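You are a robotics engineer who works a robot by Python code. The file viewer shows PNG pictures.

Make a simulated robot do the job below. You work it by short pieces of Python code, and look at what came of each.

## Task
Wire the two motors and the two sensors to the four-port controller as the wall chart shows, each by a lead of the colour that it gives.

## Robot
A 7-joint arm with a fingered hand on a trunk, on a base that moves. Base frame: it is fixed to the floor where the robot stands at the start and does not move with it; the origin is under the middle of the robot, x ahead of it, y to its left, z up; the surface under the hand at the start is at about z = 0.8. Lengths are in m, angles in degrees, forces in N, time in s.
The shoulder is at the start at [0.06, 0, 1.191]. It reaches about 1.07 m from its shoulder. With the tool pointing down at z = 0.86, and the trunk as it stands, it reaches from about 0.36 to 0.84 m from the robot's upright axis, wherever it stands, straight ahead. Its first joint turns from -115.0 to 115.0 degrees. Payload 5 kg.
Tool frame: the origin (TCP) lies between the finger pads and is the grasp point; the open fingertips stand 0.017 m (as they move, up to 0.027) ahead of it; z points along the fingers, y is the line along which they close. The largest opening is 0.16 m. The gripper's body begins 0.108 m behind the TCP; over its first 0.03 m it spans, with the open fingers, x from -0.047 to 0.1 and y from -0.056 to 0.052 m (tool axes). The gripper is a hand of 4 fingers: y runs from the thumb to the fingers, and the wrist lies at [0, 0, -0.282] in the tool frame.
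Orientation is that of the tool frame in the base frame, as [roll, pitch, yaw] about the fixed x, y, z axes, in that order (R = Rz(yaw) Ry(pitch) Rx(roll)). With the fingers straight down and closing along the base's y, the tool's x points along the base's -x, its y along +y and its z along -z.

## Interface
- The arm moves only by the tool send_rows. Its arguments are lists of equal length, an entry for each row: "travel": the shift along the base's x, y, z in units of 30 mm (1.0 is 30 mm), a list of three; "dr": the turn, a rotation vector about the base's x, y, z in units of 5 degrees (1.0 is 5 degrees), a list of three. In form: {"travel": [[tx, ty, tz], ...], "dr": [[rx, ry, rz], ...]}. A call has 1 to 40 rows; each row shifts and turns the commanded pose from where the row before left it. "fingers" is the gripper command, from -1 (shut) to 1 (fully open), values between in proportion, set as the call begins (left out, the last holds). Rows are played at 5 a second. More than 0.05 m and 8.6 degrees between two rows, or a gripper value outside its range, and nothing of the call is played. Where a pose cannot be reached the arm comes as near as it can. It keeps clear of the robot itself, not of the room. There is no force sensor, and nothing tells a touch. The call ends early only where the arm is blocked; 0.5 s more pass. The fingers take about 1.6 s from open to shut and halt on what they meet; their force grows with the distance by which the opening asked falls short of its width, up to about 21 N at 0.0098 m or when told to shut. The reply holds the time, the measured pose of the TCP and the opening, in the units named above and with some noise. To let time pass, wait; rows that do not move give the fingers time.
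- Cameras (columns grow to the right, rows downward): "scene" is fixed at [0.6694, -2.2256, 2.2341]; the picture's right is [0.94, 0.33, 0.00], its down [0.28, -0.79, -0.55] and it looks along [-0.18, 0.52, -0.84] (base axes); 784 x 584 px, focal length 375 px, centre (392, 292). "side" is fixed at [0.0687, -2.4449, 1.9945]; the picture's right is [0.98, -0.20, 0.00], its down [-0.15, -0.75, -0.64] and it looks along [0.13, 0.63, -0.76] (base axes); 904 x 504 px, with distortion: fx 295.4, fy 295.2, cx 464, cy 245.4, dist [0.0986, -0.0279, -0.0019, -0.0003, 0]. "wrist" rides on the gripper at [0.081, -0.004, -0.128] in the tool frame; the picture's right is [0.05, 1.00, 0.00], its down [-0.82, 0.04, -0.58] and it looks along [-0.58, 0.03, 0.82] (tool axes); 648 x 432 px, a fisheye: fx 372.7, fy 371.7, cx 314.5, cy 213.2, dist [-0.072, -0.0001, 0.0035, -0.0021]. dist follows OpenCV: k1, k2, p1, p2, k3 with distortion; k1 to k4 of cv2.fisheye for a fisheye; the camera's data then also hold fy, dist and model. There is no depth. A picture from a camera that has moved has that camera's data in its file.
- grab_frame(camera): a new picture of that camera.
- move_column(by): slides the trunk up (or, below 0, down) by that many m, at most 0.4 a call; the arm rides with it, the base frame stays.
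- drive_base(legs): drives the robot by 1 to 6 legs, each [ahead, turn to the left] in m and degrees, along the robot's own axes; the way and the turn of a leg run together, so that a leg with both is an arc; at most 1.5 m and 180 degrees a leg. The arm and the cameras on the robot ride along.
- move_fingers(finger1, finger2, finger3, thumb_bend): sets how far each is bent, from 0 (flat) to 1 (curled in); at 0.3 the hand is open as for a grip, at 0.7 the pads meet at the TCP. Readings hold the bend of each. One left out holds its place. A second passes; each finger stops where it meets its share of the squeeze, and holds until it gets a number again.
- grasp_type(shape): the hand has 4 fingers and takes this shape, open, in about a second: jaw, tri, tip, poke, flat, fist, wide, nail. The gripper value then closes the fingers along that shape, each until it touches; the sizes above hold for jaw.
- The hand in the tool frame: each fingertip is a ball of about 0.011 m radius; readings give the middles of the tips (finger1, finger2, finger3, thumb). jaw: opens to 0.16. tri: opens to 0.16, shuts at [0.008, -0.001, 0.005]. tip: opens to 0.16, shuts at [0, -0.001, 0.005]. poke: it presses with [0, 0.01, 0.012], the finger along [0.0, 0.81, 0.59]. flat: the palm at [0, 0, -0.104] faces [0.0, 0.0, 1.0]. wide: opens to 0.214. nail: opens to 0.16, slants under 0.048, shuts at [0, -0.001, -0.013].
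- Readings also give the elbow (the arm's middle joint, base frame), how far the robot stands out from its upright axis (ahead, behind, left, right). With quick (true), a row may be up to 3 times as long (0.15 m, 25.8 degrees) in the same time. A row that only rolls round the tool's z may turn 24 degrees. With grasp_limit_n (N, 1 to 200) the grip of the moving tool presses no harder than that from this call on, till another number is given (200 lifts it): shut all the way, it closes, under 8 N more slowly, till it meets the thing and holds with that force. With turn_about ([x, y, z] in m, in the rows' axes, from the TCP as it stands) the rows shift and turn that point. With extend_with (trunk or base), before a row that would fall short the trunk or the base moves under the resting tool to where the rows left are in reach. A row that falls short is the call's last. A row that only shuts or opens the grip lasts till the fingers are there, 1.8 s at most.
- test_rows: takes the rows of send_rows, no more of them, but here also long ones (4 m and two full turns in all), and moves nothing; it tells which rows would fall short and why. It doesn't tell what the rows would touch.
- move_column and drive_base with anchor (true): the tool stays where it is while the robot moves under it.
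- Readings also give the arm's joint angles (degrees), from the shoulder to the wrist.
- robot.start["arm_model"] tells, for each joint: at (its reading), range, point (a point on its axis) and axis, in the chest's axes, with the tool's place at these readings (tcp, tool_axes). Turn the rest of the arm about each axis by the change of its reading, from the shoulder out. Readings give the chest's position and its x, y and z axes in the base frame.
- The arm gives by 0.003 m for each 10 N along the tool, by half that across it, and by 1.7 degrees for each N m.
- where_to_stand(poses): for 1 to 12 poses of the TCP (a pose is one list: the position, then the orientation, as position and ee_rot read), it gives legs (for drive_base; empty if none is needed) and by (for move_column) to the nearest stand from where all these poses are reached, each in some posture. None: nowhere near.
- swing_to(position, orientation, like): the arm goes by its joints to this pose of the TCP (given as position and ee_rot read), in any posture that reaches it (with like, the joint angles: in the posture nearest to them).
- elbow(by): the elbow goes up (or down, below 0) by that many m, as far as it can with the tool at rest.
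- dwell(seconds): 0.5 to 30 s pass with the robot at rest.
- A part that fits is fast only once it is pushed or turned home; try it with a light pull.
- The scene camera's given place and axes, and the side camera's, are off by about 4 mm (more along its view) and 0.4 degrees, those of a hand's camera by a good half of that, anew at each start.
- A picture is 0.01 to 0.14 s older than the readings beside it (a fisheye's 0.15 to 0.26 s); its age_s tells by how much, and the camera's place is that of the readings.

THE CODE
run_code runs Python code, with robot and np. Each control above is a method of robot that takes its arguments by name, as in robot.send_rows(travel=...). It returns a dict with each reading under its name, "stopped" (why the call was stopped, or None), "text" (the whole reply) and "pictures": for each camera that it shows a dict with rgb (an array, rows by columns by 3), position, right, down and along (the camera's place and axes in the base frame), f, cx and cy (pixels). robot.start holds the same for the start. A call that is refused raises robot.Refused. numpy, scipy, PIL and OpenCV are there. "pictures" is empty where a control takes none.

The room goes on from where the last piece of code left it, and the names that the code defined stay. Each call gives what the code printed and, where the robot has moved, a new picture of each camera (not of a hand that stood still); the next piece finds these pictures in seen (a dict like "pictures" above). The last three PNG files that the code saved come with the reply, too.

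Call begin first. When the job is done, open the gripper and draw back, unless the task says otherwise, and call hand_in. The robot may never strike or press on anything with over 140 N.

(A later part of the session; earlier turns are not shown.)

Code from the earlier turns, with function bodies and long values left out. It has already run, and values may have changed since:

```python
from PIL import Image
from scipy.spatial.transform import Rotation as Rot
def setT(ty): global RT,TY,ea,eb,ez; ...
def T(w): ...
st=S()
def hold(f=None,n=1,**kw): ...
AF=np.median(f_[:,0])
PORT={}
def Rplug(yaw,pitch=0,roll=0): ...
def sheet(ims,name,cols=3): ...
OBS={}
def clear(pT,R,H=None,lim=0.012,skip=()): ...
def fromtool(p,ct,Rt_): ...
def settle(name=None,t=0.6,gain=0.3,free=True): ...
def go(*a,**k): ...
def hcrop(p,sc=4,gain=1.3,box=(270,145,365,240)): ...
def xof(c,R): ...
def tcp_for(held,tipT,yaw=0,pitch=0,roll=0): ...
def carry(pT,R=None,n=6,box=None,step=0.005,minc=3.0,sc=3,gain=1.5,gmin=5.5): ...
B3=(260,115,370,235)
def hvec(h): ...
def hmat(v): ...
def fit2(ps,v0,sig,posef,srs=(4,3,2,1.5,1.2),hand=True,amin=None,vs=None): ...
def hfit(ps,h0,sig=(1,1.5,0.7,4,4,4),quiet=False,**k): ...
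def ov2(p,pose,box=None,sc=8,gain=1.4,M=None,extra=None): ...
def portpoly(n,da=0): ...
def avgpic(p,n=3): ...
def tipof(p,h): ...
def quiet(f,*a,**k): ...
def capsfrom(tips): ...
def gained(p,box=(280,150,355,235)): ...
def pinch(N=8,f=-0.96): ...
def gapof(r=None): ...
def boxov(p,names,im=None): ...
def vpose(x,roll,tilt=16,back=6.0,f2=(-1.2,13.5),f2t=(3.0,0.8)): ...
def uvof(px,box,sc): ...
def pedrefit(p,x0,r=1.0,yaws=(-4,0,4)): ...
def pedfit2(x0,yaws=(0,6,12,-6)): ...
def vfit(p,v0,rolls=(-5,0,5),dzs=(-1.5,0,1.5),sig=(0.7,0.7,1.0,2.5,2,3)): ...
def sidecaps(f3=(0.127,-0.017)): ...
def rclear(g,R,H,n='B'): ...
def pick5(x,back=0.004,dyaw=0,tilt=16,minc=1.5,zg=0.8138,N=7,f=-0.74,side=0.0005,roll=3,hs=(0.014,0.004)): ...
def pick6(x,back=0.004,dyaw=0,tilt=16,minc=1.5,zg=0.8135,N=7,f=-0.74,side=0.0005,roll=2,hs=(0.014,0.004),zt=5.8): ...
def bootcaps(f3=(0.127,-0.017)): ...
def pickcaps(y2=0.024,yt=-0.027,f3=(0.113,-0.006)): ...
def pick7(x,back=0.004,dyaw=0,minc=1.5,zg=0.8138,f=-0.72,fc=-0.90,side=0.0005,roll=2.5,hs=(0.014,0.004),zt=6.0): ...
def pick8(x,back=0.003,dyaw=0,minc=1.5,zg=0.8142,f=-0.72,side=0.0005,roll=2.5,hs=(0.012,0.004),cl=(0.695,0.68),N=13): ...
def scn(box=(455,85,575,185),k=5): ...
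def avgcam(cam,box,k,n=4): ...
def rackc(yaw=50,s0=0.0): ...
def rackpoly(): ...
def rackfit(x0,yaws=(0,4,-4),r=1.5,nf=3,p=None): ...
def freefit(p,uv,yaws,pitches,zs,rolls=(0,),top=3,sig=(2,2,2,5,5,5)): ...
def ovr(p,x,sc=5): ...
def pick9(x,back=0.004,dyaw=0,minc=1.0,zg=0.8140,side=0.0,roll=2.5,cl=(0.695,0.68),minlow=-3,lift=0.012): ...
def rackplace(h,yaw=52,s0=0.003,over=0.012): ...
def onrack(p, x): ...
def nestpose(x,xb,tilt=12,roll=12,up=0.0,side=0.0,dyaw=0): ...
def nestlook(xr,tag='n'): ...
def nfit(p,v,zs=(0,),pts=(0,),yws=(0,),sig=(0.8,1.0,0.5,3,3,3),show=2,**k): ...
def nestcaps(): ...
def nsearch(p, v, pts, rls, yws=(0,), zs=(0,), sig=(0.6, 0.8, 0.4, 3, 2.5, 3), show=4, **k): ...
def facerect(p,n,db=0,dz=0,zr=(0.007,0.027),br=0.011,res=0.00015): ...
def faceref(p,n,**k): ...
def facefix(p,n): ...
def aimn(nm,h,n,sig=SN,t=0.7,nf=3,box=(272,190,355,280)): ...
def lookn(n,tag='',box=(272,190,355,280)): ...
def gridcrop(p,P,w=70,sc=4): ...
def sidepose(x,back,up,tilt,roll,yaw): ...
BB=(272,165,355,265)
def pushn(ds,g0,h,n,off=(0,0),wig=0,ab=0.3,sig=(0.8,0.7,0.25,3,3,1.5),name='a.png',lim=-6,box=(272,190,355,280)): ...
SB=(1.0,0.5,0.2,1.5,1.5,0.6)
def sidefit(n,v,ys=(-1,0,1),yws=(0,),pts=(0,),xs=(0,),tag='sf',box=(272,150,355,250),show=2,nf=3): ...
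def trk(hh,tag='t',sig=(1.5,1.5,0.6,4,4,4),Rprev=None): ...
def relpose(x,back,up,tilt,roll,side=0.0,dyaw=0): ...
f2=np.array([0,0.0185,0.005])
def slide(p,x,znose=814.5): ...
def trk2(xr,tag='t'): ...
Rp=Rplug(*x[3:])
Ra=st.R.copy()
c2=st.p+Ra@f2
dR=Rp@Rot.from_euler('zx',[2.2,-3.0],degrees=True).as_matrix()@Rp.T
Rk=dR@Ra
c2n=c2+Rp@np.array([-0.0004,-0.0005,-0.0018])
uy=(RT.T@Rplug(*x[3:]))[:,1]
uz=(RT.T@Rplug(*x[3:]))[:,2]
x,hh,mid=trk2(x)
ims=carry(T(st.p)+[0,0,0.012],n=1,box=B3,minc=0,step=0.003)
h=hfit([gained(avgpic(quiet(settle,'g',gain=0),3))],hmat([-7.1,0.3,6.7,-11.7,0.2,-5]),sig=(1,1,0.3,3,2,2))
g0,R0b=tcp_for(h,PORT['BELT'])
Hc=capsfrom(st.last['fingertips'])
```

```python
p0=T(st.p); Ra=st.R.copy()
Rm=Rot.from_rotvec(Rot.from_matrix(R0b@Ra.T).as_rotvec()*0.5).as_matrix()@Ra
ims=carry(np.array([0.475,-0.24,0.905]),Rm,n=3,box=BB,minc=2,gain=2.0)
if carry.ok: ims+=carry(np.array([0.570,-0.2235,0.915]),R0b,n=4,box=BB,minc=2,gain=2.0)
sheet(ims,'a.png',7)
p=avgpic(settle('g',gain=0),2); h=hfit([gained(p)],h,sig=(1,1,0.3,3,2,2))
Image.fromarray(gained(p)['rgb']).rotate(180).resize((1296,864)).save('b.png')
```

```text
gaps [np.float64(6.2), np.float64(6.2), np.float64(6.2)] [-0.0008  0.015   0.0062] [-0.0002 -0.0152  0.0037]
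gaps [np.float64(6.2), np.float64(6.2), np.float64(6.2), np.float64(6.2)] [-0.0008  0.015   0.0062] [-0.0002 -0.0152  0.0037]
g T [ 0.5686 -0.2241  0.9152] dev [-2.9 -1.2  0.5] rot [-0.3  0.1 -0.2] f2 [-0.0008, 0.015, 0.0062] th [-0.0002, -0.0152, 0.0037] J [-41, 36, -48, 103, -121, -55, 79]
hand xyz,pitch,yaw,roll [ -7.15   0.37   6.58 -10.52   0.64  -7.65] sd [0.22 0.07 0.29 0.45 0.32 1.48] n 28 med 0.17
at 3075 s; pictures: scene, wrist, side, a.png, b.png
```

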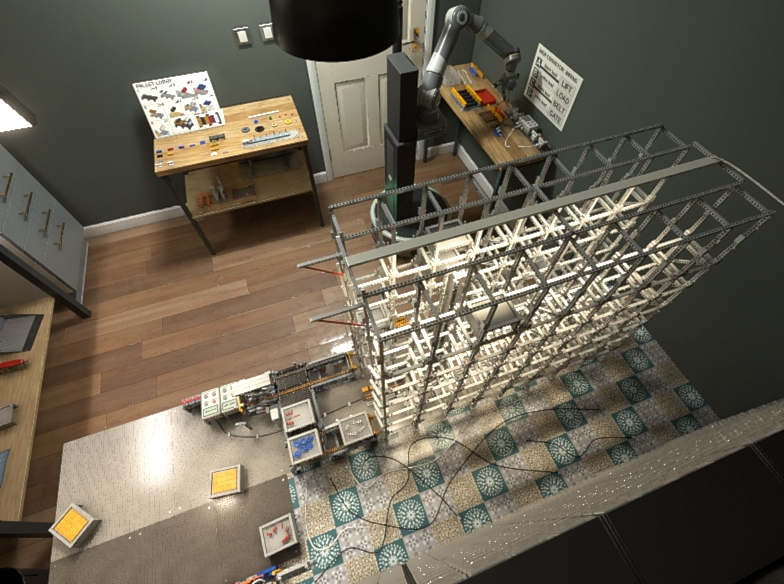

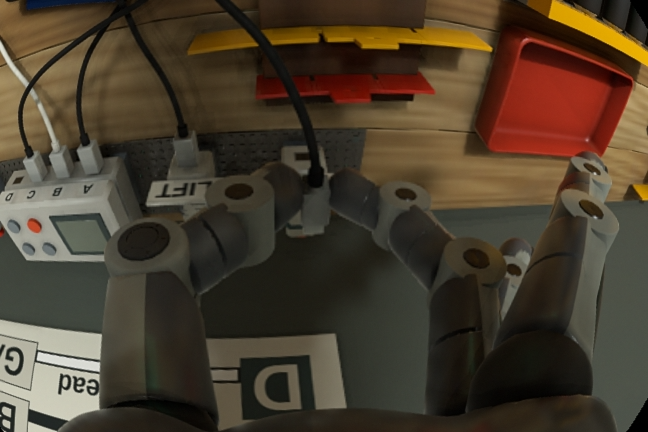

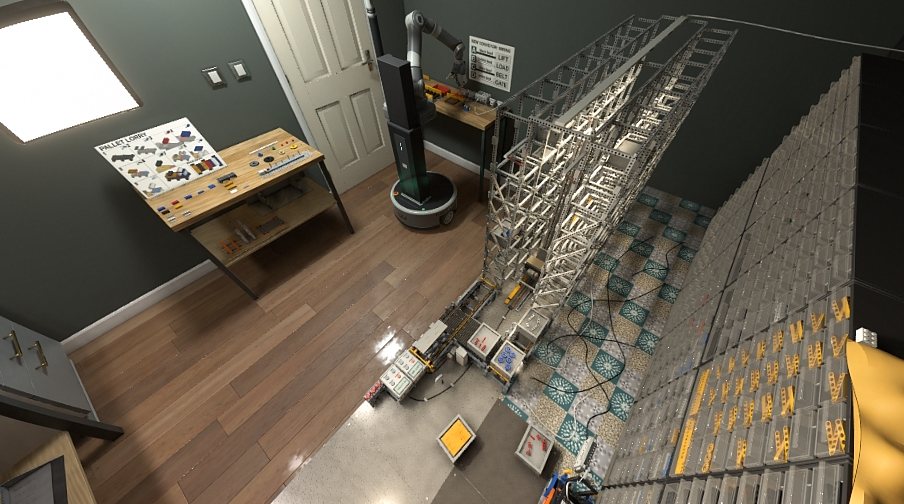

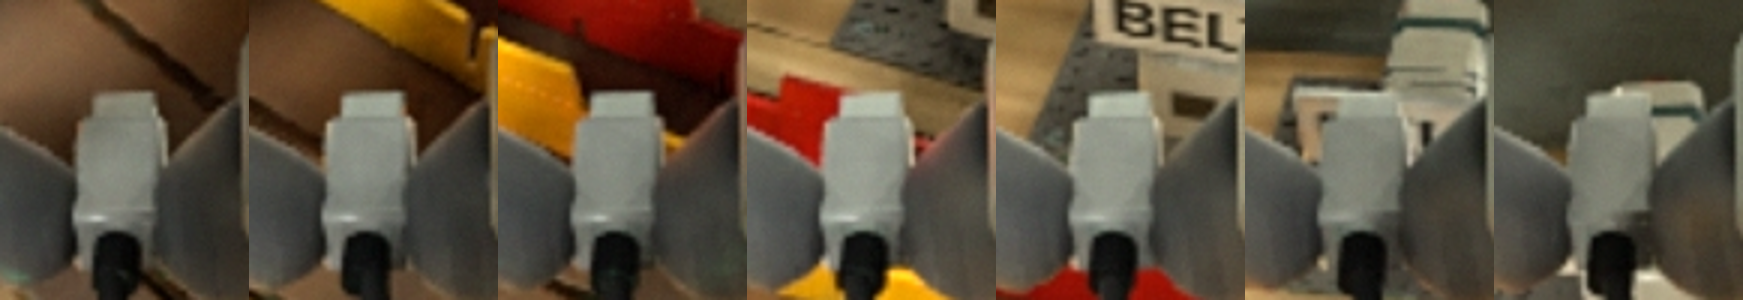

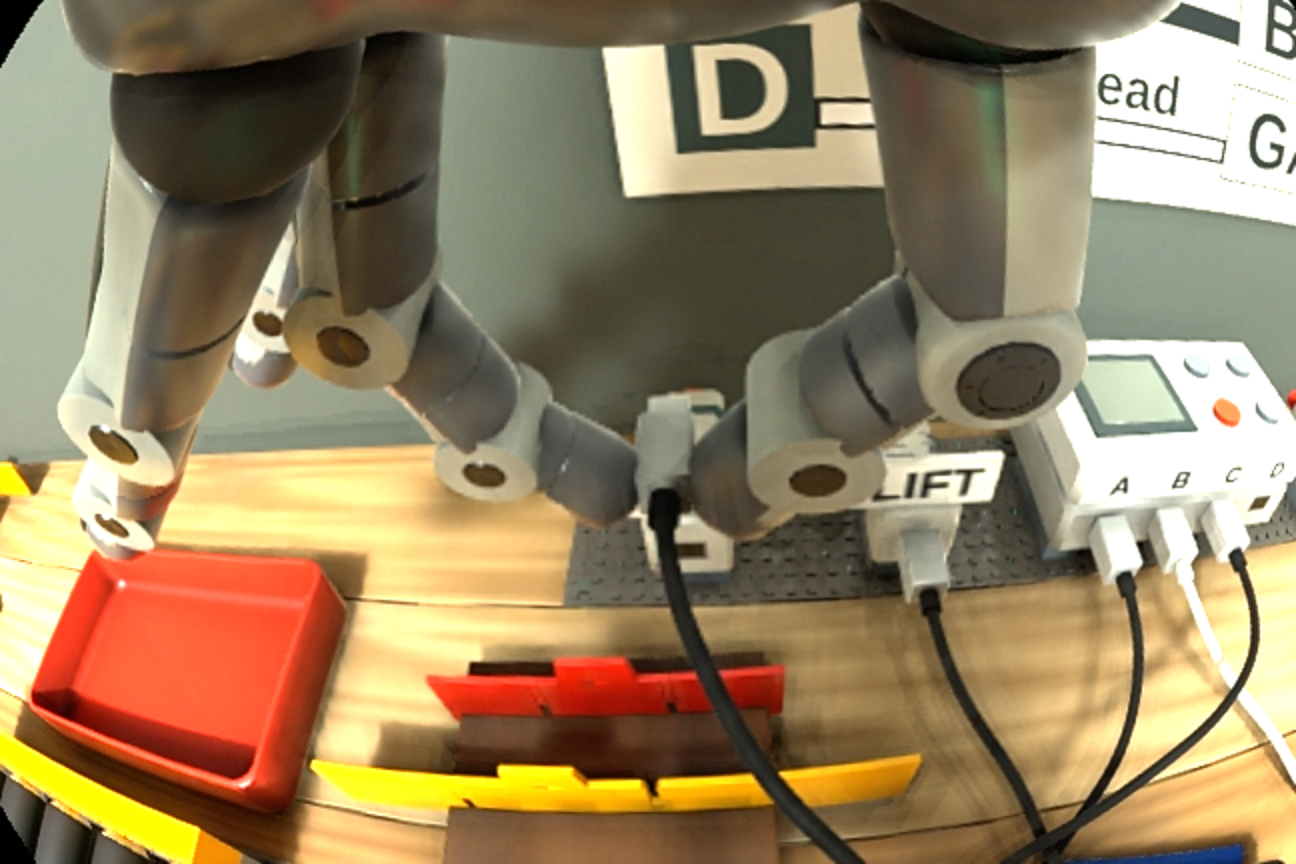

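```python
g0,R0b=tcp_for(h,PORT['BELT']); print(g0)
ims=carry(g0+[-0.005,0,0.032],R0b,n=2,box=BB,minc=2,gain=2.0)
p=avgpic(settle('g',gain=0,free=False),2)
for n in ['red','redtab','BELTlab','BELT']: print(n,OBS[n][0],OBS[n][1])
```

```text
[ 0.57908374 -0.22280763  0.84097764]
gaps [np.float64(6.2), np.float64(6.2)] [-0.0008  0.015   0.0062] [-0.0002 -0.0152  0.0037]
g T [ 0.5717 -0.2228  0.8729] dev [-2.4 -0.  -0.1] rot [-0.2  0.2 -0.1] f2 [-0.0008, 0.015, 0.0062] th [-0.0002, -0.0152, 0.0037] J [-37, 40, -42, 103, -118, -52, 76]
red [ 0.55597886 -0.19354914  0.81861135] [0.0014     0.057      0.01861135]
redtab [ 0.55608857 -0.19677181  0.82442994] [0.0014     0.0115     0.02442994]
BELTlab [ 0.609      -0.22184492  0.864     ] [0.002  0.0245 0.012 ]
BELT [ 0.61813651 -0.22184492  0.8265    ] [0.01186349 0.0135     0.0265    ]
at 3078 s; pictures: scene, wrist, side
```

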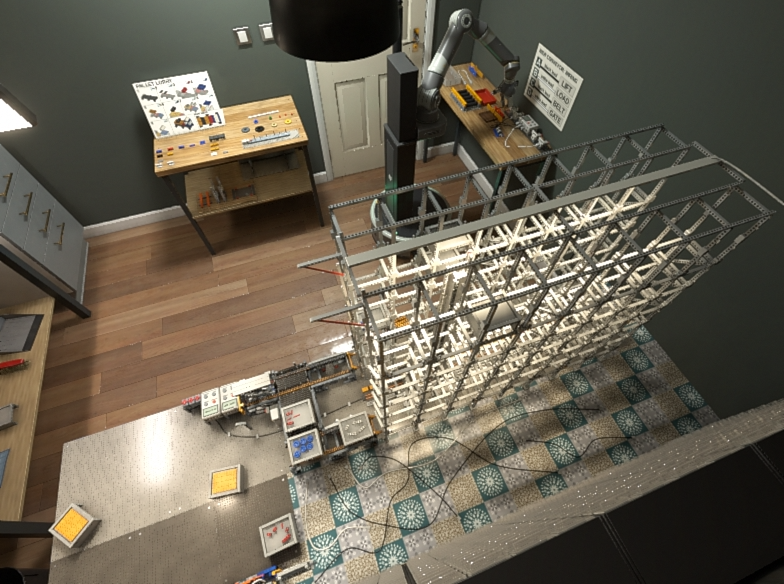

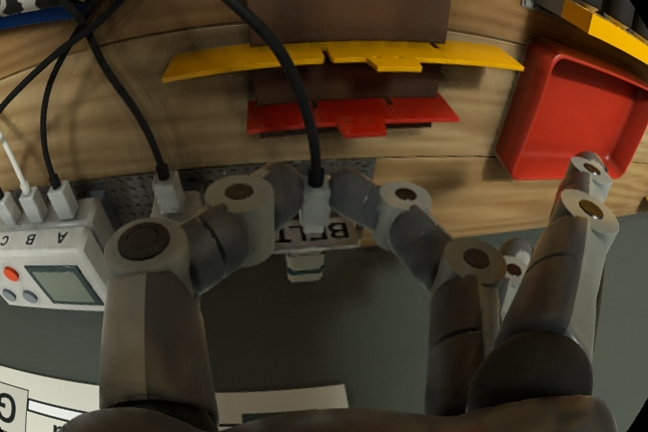

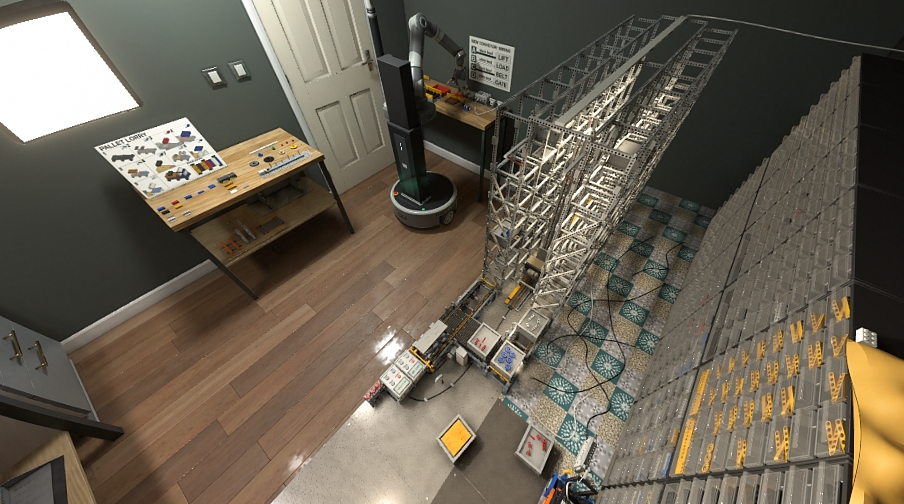

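```python
im=boxov(p,['red','redtab','yel','yeltab','BELTlab','LIFTlab','plLIFT'])
im.crop((300,60,1100,600)).resize((1600,1080)).rotate(180).save('a.png')
```

```text
at 3078 s; pictures: a.png
```

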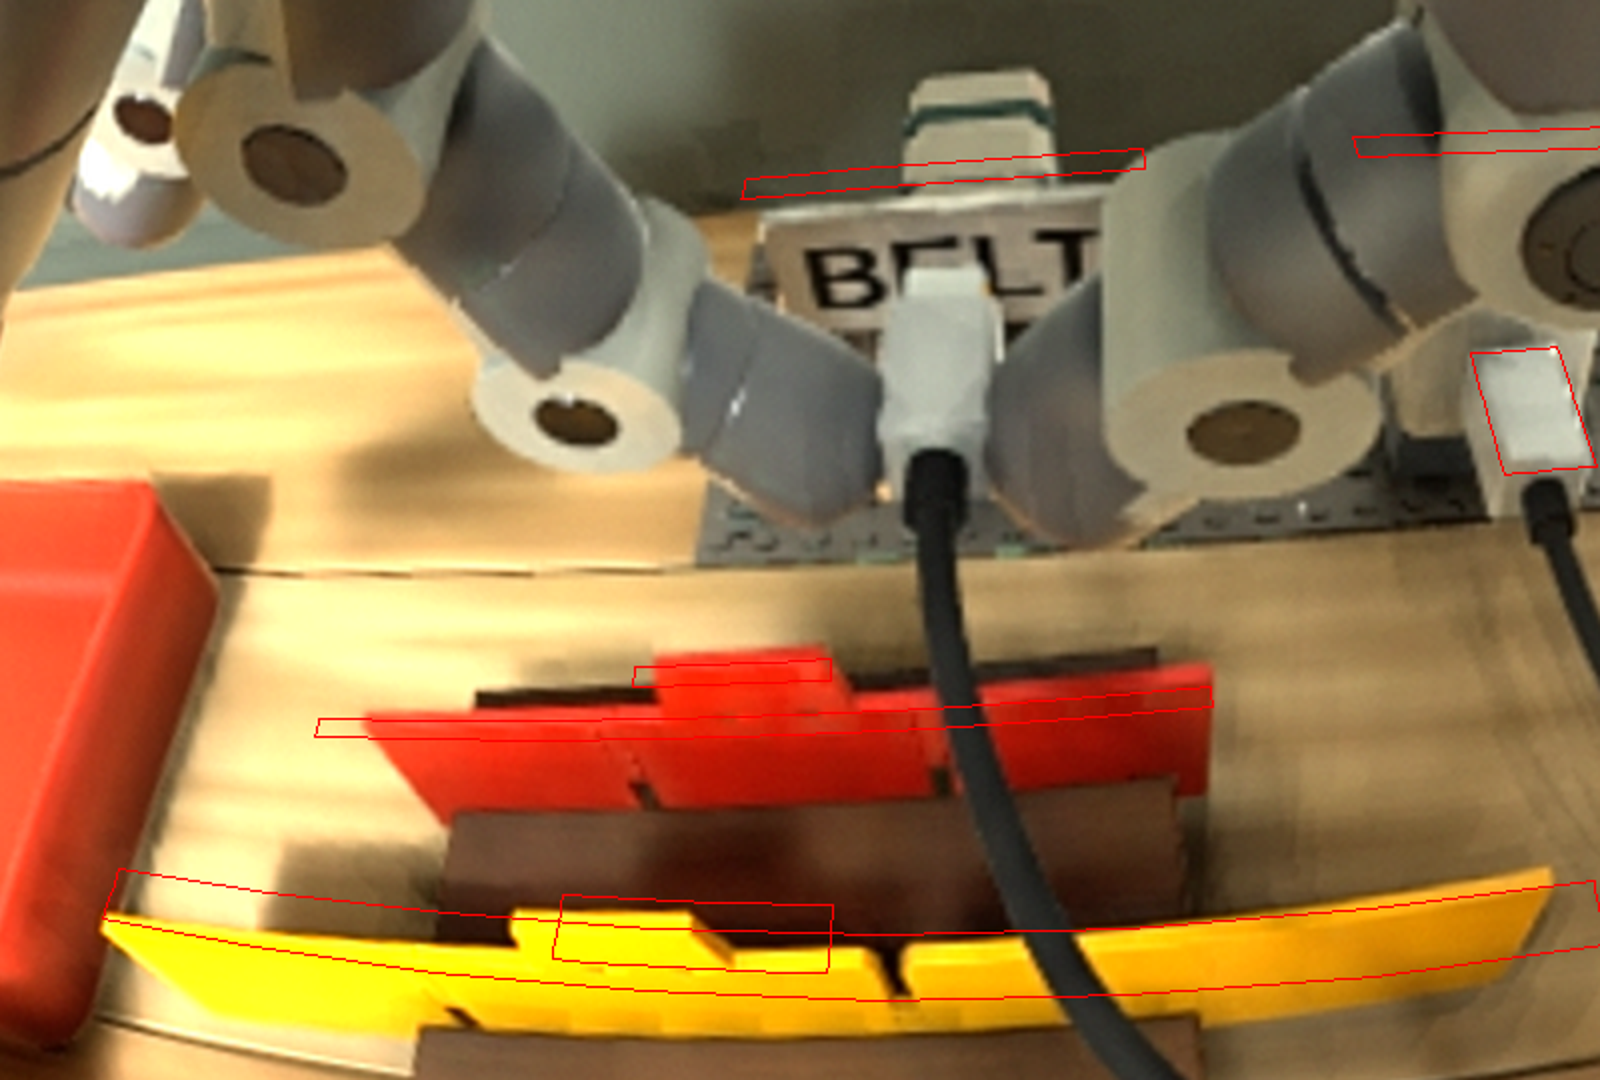

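```python
for n in ['red','redtab']:
    c,hh_,Rb=OBS[n]; OBS[n]=(c+np.array([0.002,-0.001,0]),hh_,Rb)
ims=[]
go(g0+[-0.0025,0,0.014],step=0.003)
p,h,tip=aimn('a1',h,'BELT',sig=SB,box=BB); ims.append(aimn.im)
go(g0+[-0.0020,0,0.007],step=0.002)
p,h,tip=aimn('a2',h,'BELT',sig=SB,box=BB); ims.append(aimn.im)
sheet(ims+[aimn.raw],'a.png',3)
```

```text
a1 give [-2.4 -1.   0.3] h [-7.4  0.3  6.5 -9.5 -0.2 -7.8] tip [-4.72 -1.51 14.62] ypr [-1.1  0.7 -0.4] q 0.95 d 30.3
a2 give [-2.2  0.1 -0.7] h [-7.4  0.2  6.5 -9.2 -0.6 -7.7] tip [-4.03 -0.58  6.69] ypr [-1.5  0.9 -0.3] q 0.93 d 30.3
at 3082 s; pictures: scene, wrist, side, a.png
```

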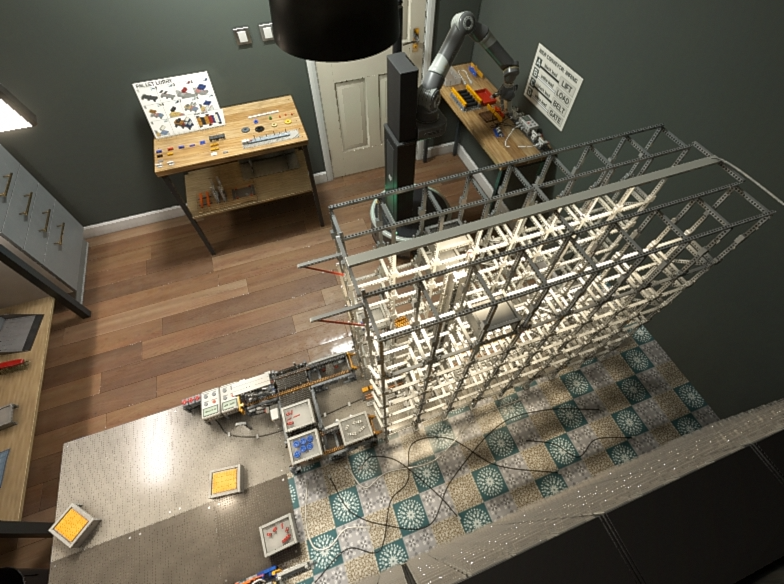

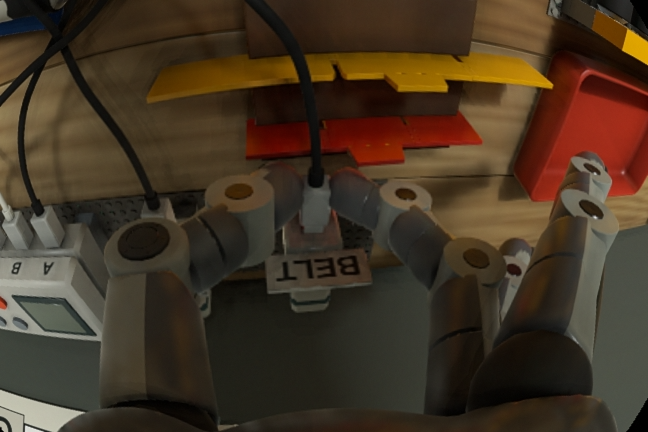

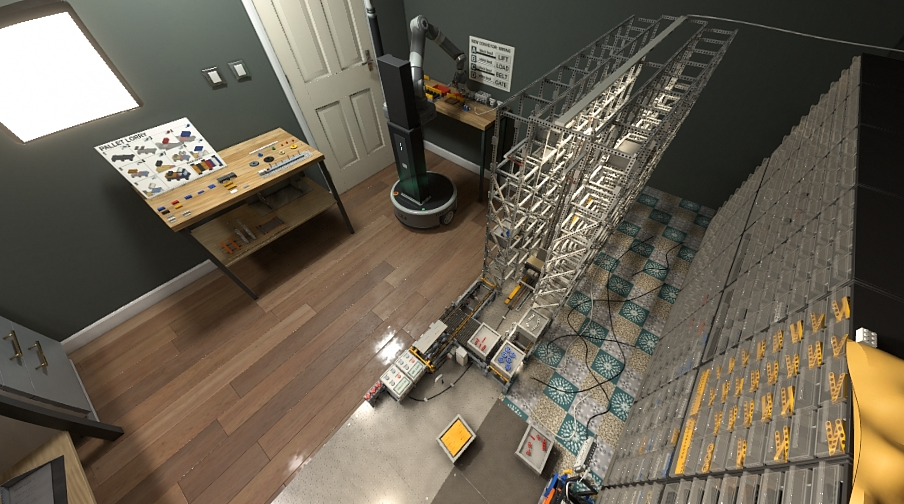

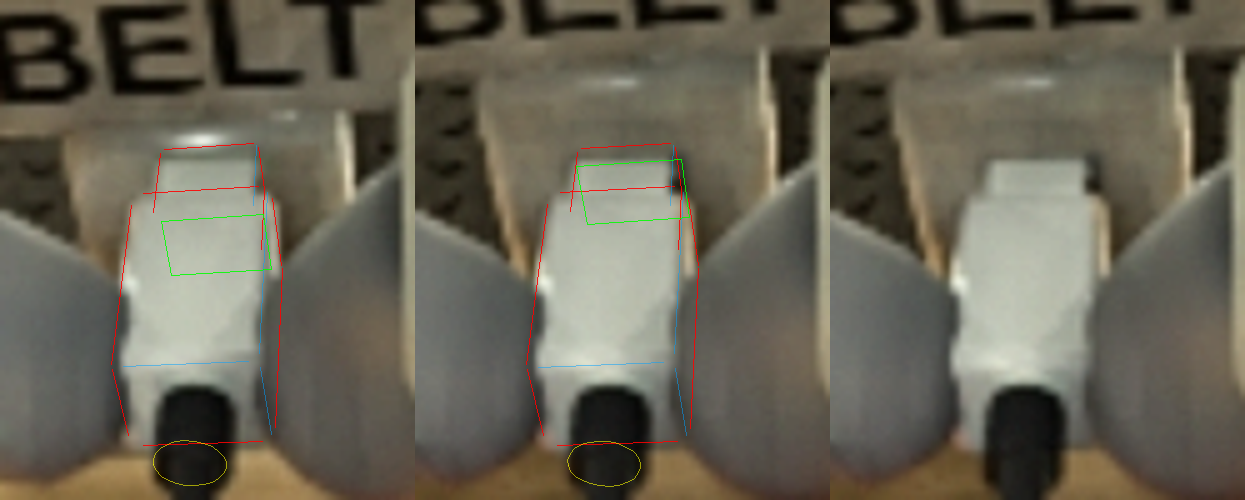

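```python
h=sidefit('BELT',hvec(h),ys=(0,),pts=(-8,-5,-2.5,0),xs=(0,0.6),box=BB,show=6)
sheet([sidefit.im,sidefit.raw],'a.png',2)
```

```text
74 h [ -6.6   0.2   6.5 -13.4   0.1  -7.6] tip [-4.8 -0.1  5.2] ypr [-0.3 -3.1 -0.2] [-5.7 14.8  0.9] [ -6.9 -15.5  -0.8] give [-2.2  0.1 -0.7]
 69 h [ -6.6   0.3   6.5 -13.3  -0.1  -7.6] tip [-4.8 -0.1  5.2] ypr [-0.4 -3.  -0.2] [-5.8 14.7  0.9] [ -6.9 -15.5  -0.8] give [-2.2  0.1 -0.7]
 69 h [ -6.6   0.3   6.5 -13.3  -0.1  -7.6] tip [-4.8 -0.1  5.3] ypr [-0.4 -3.  -0.2] [-5.7 14.7  0.9] [ -6.9 -15.5  -0.8] give [-2.2  0.1 -0.7]
 68 h [ -6.6   0.3   6.5 -13.4  -0.1  -7.6] tip [-4.8 -0.1  5.2] ypr [-0.4 -3.1 -0.2] [-5.7 14.7  0.9] [ -6.9 -15.5  -0.8] give [-2.2  0.1 -0.7]
 67 h [ -6.6   0.3   6.5 -13.5  -0.   -7.6] tip [-4.8 -0.1  5.2] ypr [-0.4 -3.2 -0.2] [-5.7 14.7  0.9] [ -6.9 -15.5  -0.8] give [-2.2  0.1 -0.7]
 66 h [ -6.6   0.3   6.5 -13.2  -0.1  -7.5] tip [-4.8 -0.1  5.3] ypr [-0.5 -3.  -0.1] [-5.7 14.7  0.9] [ -6.9 -15.5  -0.7] give [-2.2  0.1 -0.7]
at 3083 s; pictures: scene, wrist, side, a.png
```

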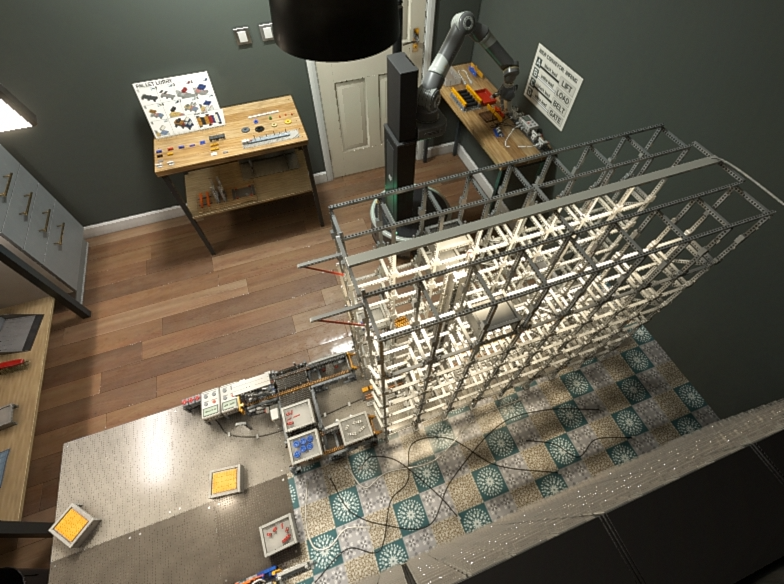

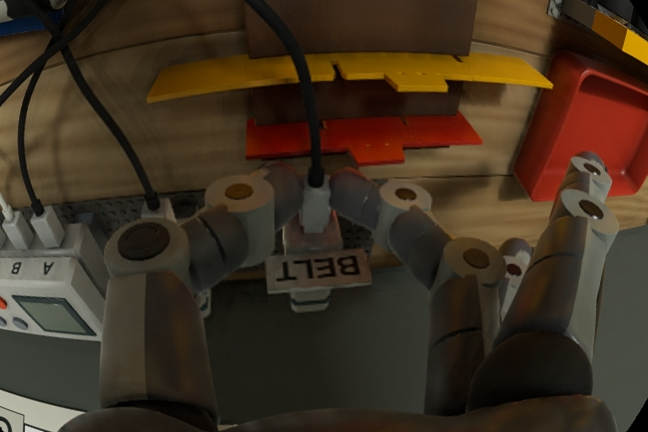

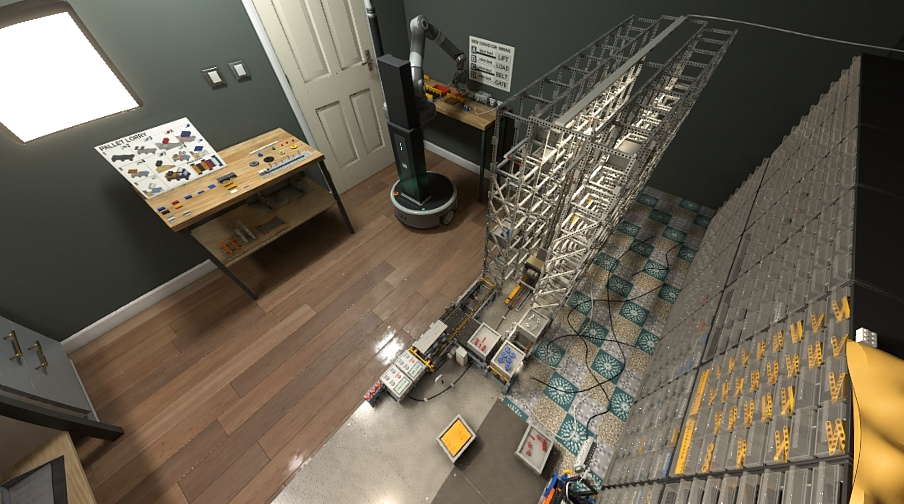

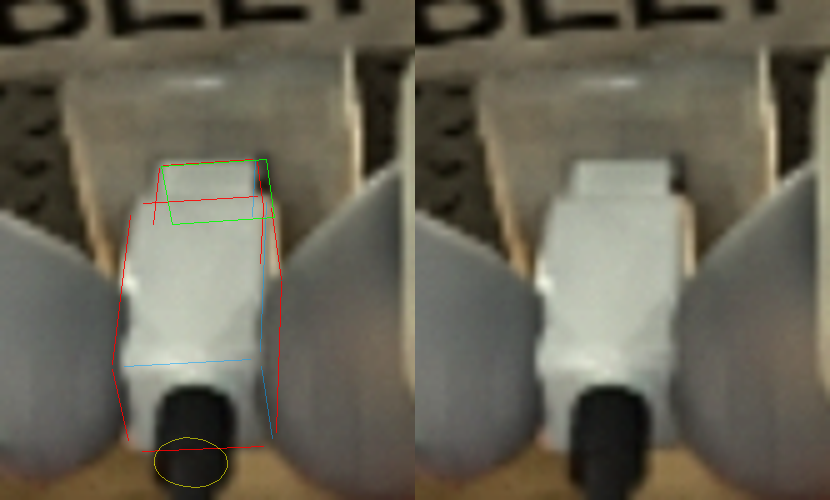

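```python
p=avgpic(sidefit.p,4); q=gained(p); ims=[]
for rl in (0,-2,-4,-6):
    hh=hfit([q],hmat([-6.8,0.0,6.5,-12.5,0,rl]),sig=(1,0.7,0.2,2.5,2,0.1),amin=AF-0.001,quiet=True,srs=(2.5,2,1.5,1.2))
    print(rl,fit2.n,round(fit2.med,2),np.round(hvec(hh),1),'tip',np.round((tipof(p,hh)-PORT['BELT'])*1000,1),'ypr',np.round(xof(*fromtool(p,*hh))[3:],1))
    ims.append(ov2(q,fromtool(p,*hh),box=(288,170,345,245),sc=7,gain=1.0,extra=[portpoly('BELT')]))
ims.append(hcrop(q,7,1.0,(288,170,345,245)))
sheet(ims,'a.png',5)
```

```text
0 33 0.21 [ -6.5   0.3   6.5 -13.4   0.6  -0. ] tip [-4.9  0.1  5.3] ypr [ 0.2 -3.   7.4]
-2 35 0.24 [ -6.5   0.3   6.5 -13.3   0.5  -2. ] tip [-4.9  0.1  5.3] ypr [ 0.1 -3.   5.4]
-4 31 0.16 [ -6.6   0.3   6.5 -13.5   0.4  -4. ] tip [-4.9  0.1  5.3] ypr [ 0.  -3.2  3.4]
-6 28 0.18 [ -6.6   0.3   6.5 -13.3  -0.1  -6. ] tip [-4.9 -0.1  5.3] ypr [-0.4 -3.   1.4]
at 3083 s; pictures: a.png
```

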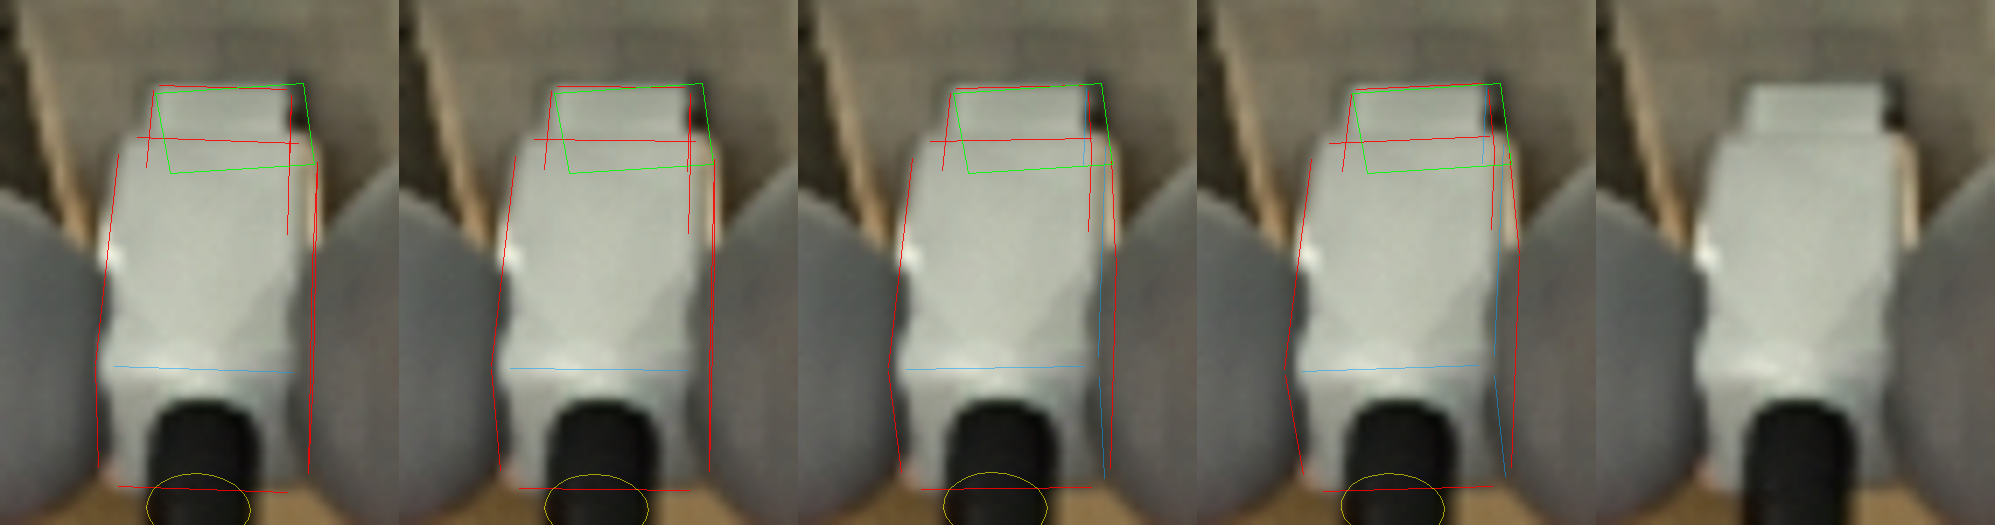

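```python
h=hmat([-6.7,0.3,6.5,-12.9,0.4,-3.7]); SB2=(0.7,0.5,0.15,1.5,1.2,0.3)
g0,R0b=tcp_for(h,PORT['BELT']); g0=g0+[0.0022,0,0.0007]
go(g0+[-0.0035,0,0.004],R0b,step=0.001,astep=1)
p,h1,tip=aimn('a3',h,'BELT',sig=SB2,box=BB); ims=[aimn.im]
go(g0+[-0.003,0,0.0],step=0.001)
p,h1,tip=aimn('a4',h,'BELT',sig=SB2,box=BB); ims.append(aimn.im)
sheet(ims+[aimn.raw],'a.png',3)
```

```text
a3 give [-2.6 -0.4 -0.1] h [ -6.7   0.3   6.5 -13.3  -0.2  -3.8] tip [-3.95 -0.76  4.5 ] ypr [-0.9 -0.3 -0.4] q 0.96 d 30.3
a4 give [-2.5 -0.4  0.1] h [ -6.7   0.3   6.5 -13.8   0.3  -3.7] tip [-3.36 -0.61  0.61] ypr [-0.4 -0.8 -0.3] q 0.94 d 30.3
at 3087 s; pictures: scene, wrist, side, a.png
```

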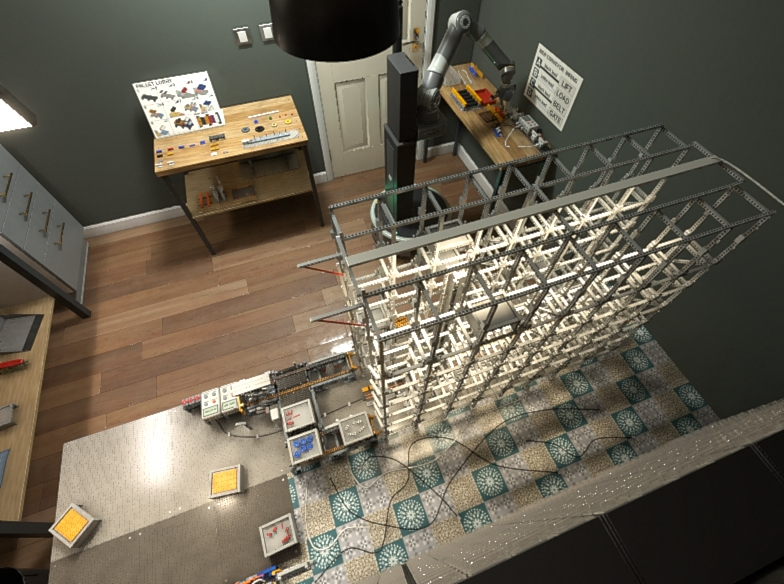

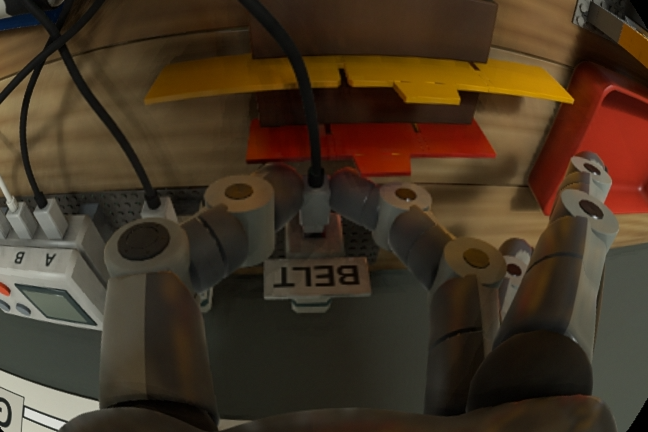

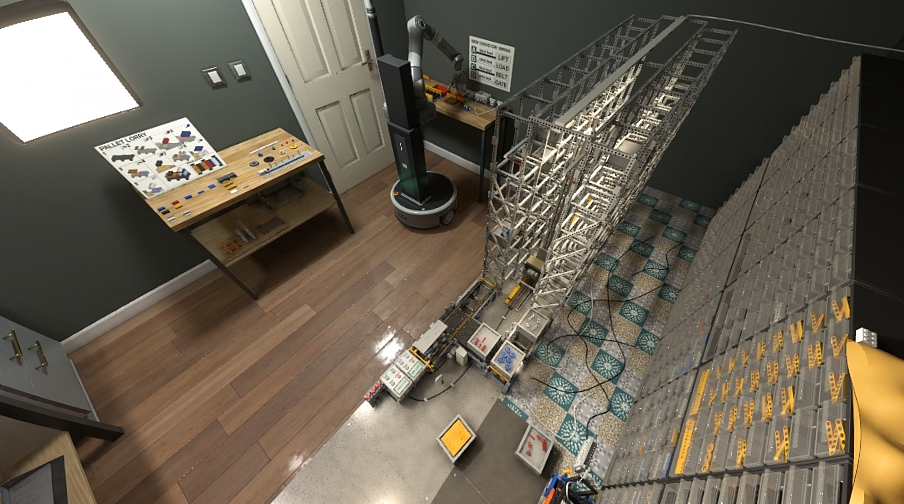

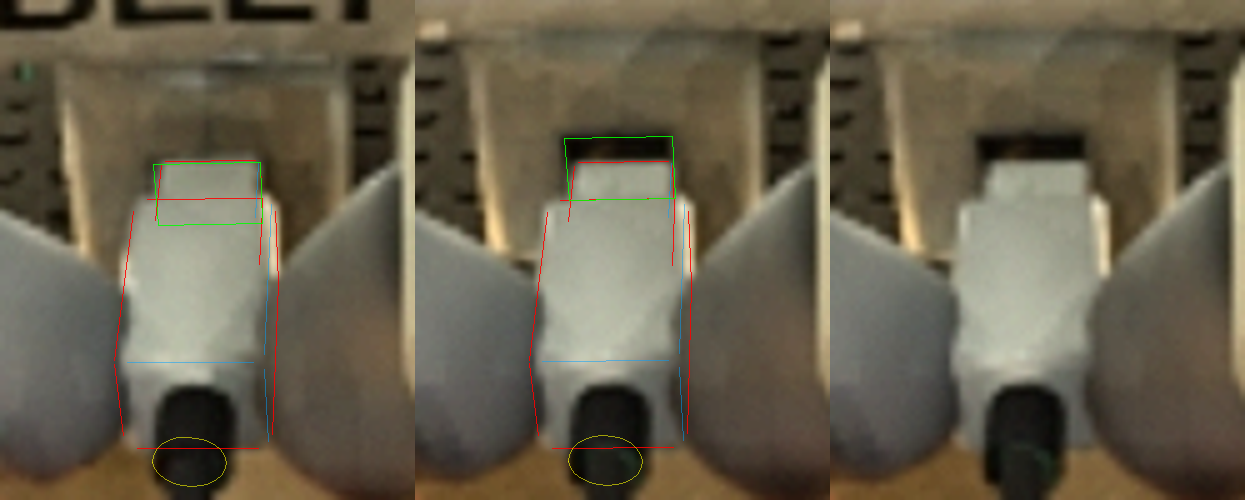

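```python
g0=g0+[0.0003,0.0006,-0.0005]; h=h1
h=pushn([-1.5,0,1.2,2.4],g0,h,'BELT',sig=SB2,box=BB,lim=-5)
```

```text
d-1.5 give [-2.5 -0.5  0.8] h [ -6.7   0.5   6.5 -13.3   1.2  -3.8] tip [-1.46  0.36  1.02] ypr [ 0.4 -0.3 -0.4] q 0.96 d 30.3
d0 give [-2.3 -0.7  0.7] h [ -6.8   0.5   6.4 -12.3   1.   -3.9] tip [0.31 0.11 1.25] ypr [ 0.3  0.8 -0.5] q 0.95 d 30.3
d1.2 give [-2.8 -0.8  0.1] h [ -6.9   0.5   6.4 -10.8   1.1  -3.9] tip [1.09 0.01 1.23] ypr [ 0.2  2.3 -0.5] q 0.95 d 30.3
d2.4 give [-3.4 -0.8  0.3] h [ -6.9   0.5   6.4 -10.1   0.9  -4. ] tip [ 1.6  -0.08  1.57] ypr [ 0.1  2.8 -0.6] q 0.95 d 30.3
at 3092 s; pictures: scene, wrist, side, a.png
```

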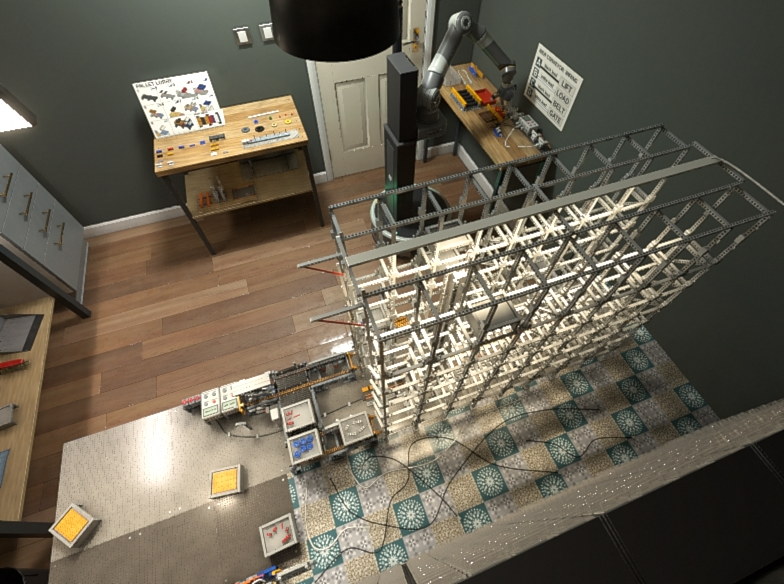

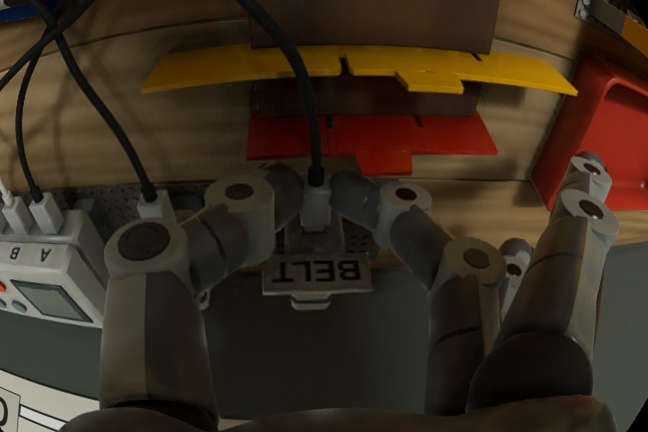

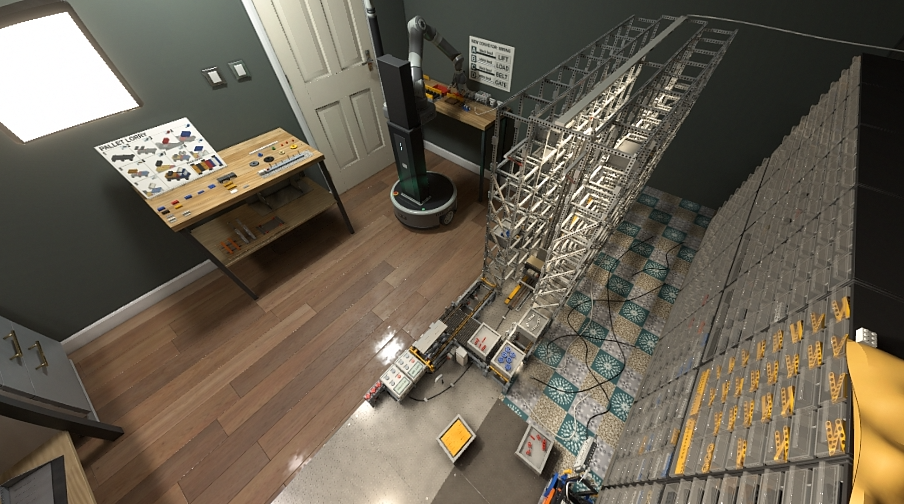

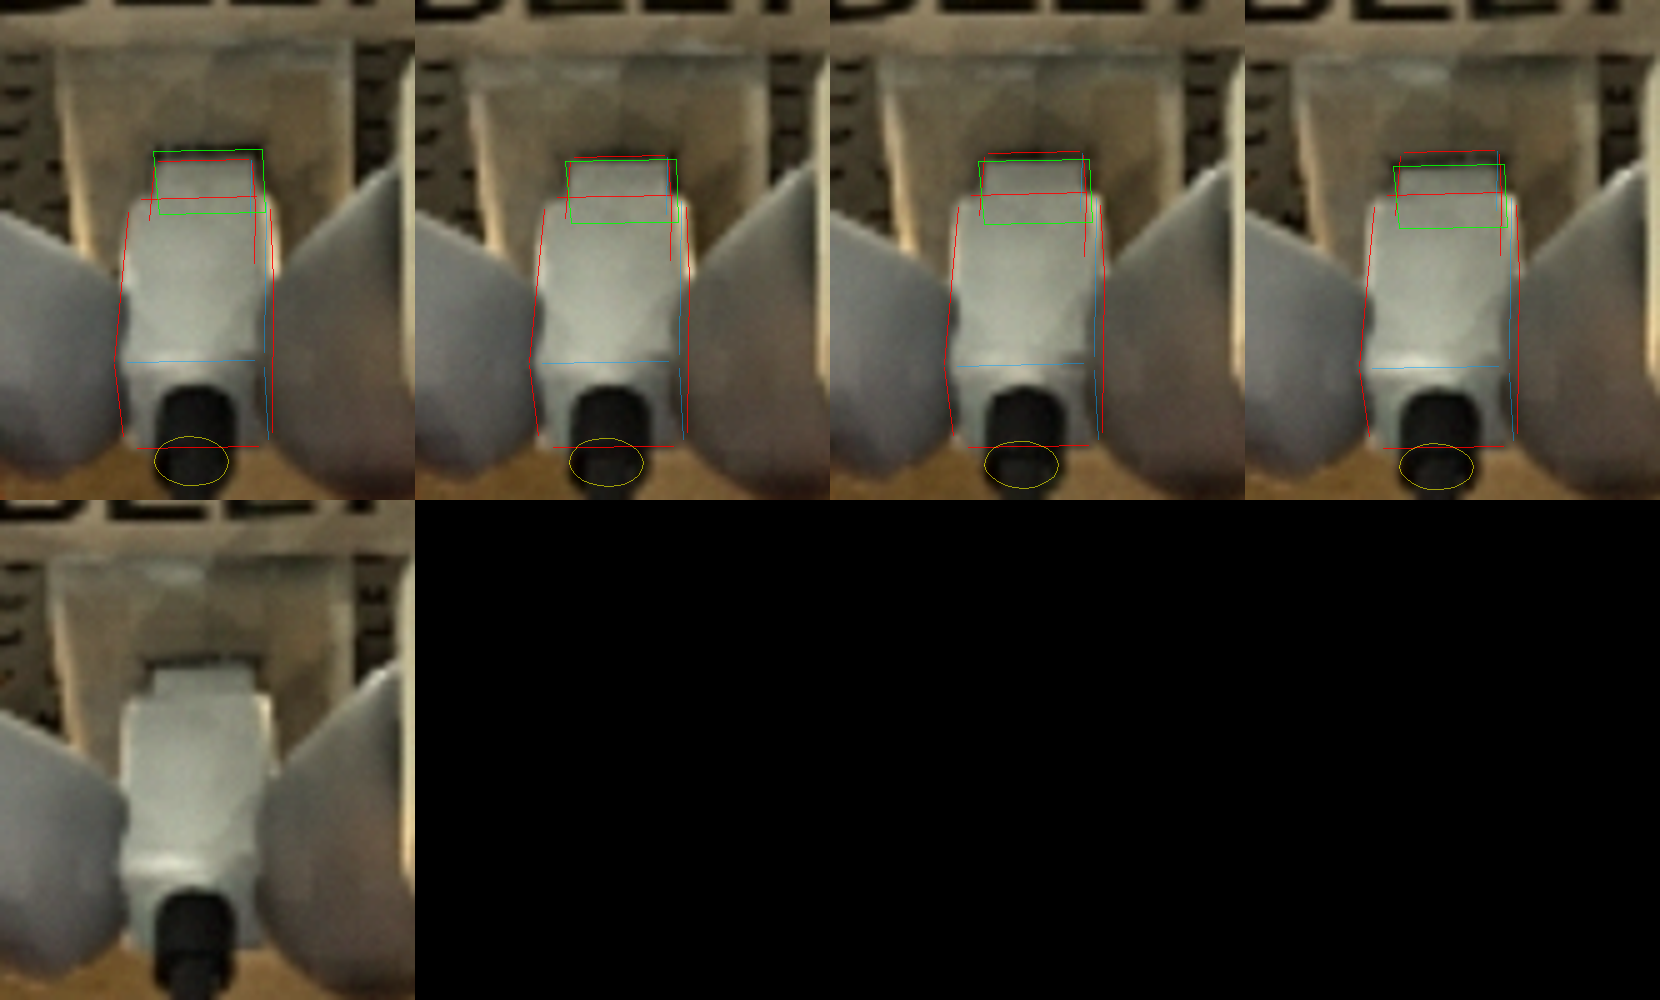

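```python
h=hmat([-6.7,0.45,6.5,-13.0,0.8,-3.8]); SB3=(0.6,0.5,0.1,0.7,1.0,0.3)
go(g0+[-0.001,0,0],step=0.001)
h=pushn([-1.0,0.5,1.7,2.9],g0,h,'BELT',off=(0,-0.8),sig=SB3,box=BB,lim=-4.2)
```

```text
d-1 give [-2.7 -0.5  0.5] h [ -6.8   0.5   6.5 -12.8   1.   -3.8] tip [-1.07  0.35  0.05] ypr [ 0.2  0.3 -0.4] q 0.95 d 30.3
d0.5 give [-2.2 -0.3  0.3] h [ -6.6   0.5   6.5 -12.7   1.1  -3.9] tip [ 0.66  0.55 -0.12] ypr [ 0.3  0.4 -0.4] q 0.95 d 30.3
d1.7 give [-3.1 -0.5  0.1] h [ -6.6   0.5   6.5 -12.6   1.1  -3.9] tip [ 1.    0.38 -0.35] ypr [ 0.4  0.5 -0.5] q 0.95 d 30.3
d2.9 give [-3.4 -0.7  0.8] h [ -6.5   0.5   6.5 -12.4   1.   -3.9] tip [1.79 0.14 0.32] ypr [ 0.3  0.5 -0.5] q 0.95 d 30.3
at 3098 s; pictures: scene, wrist, side, a.png
```

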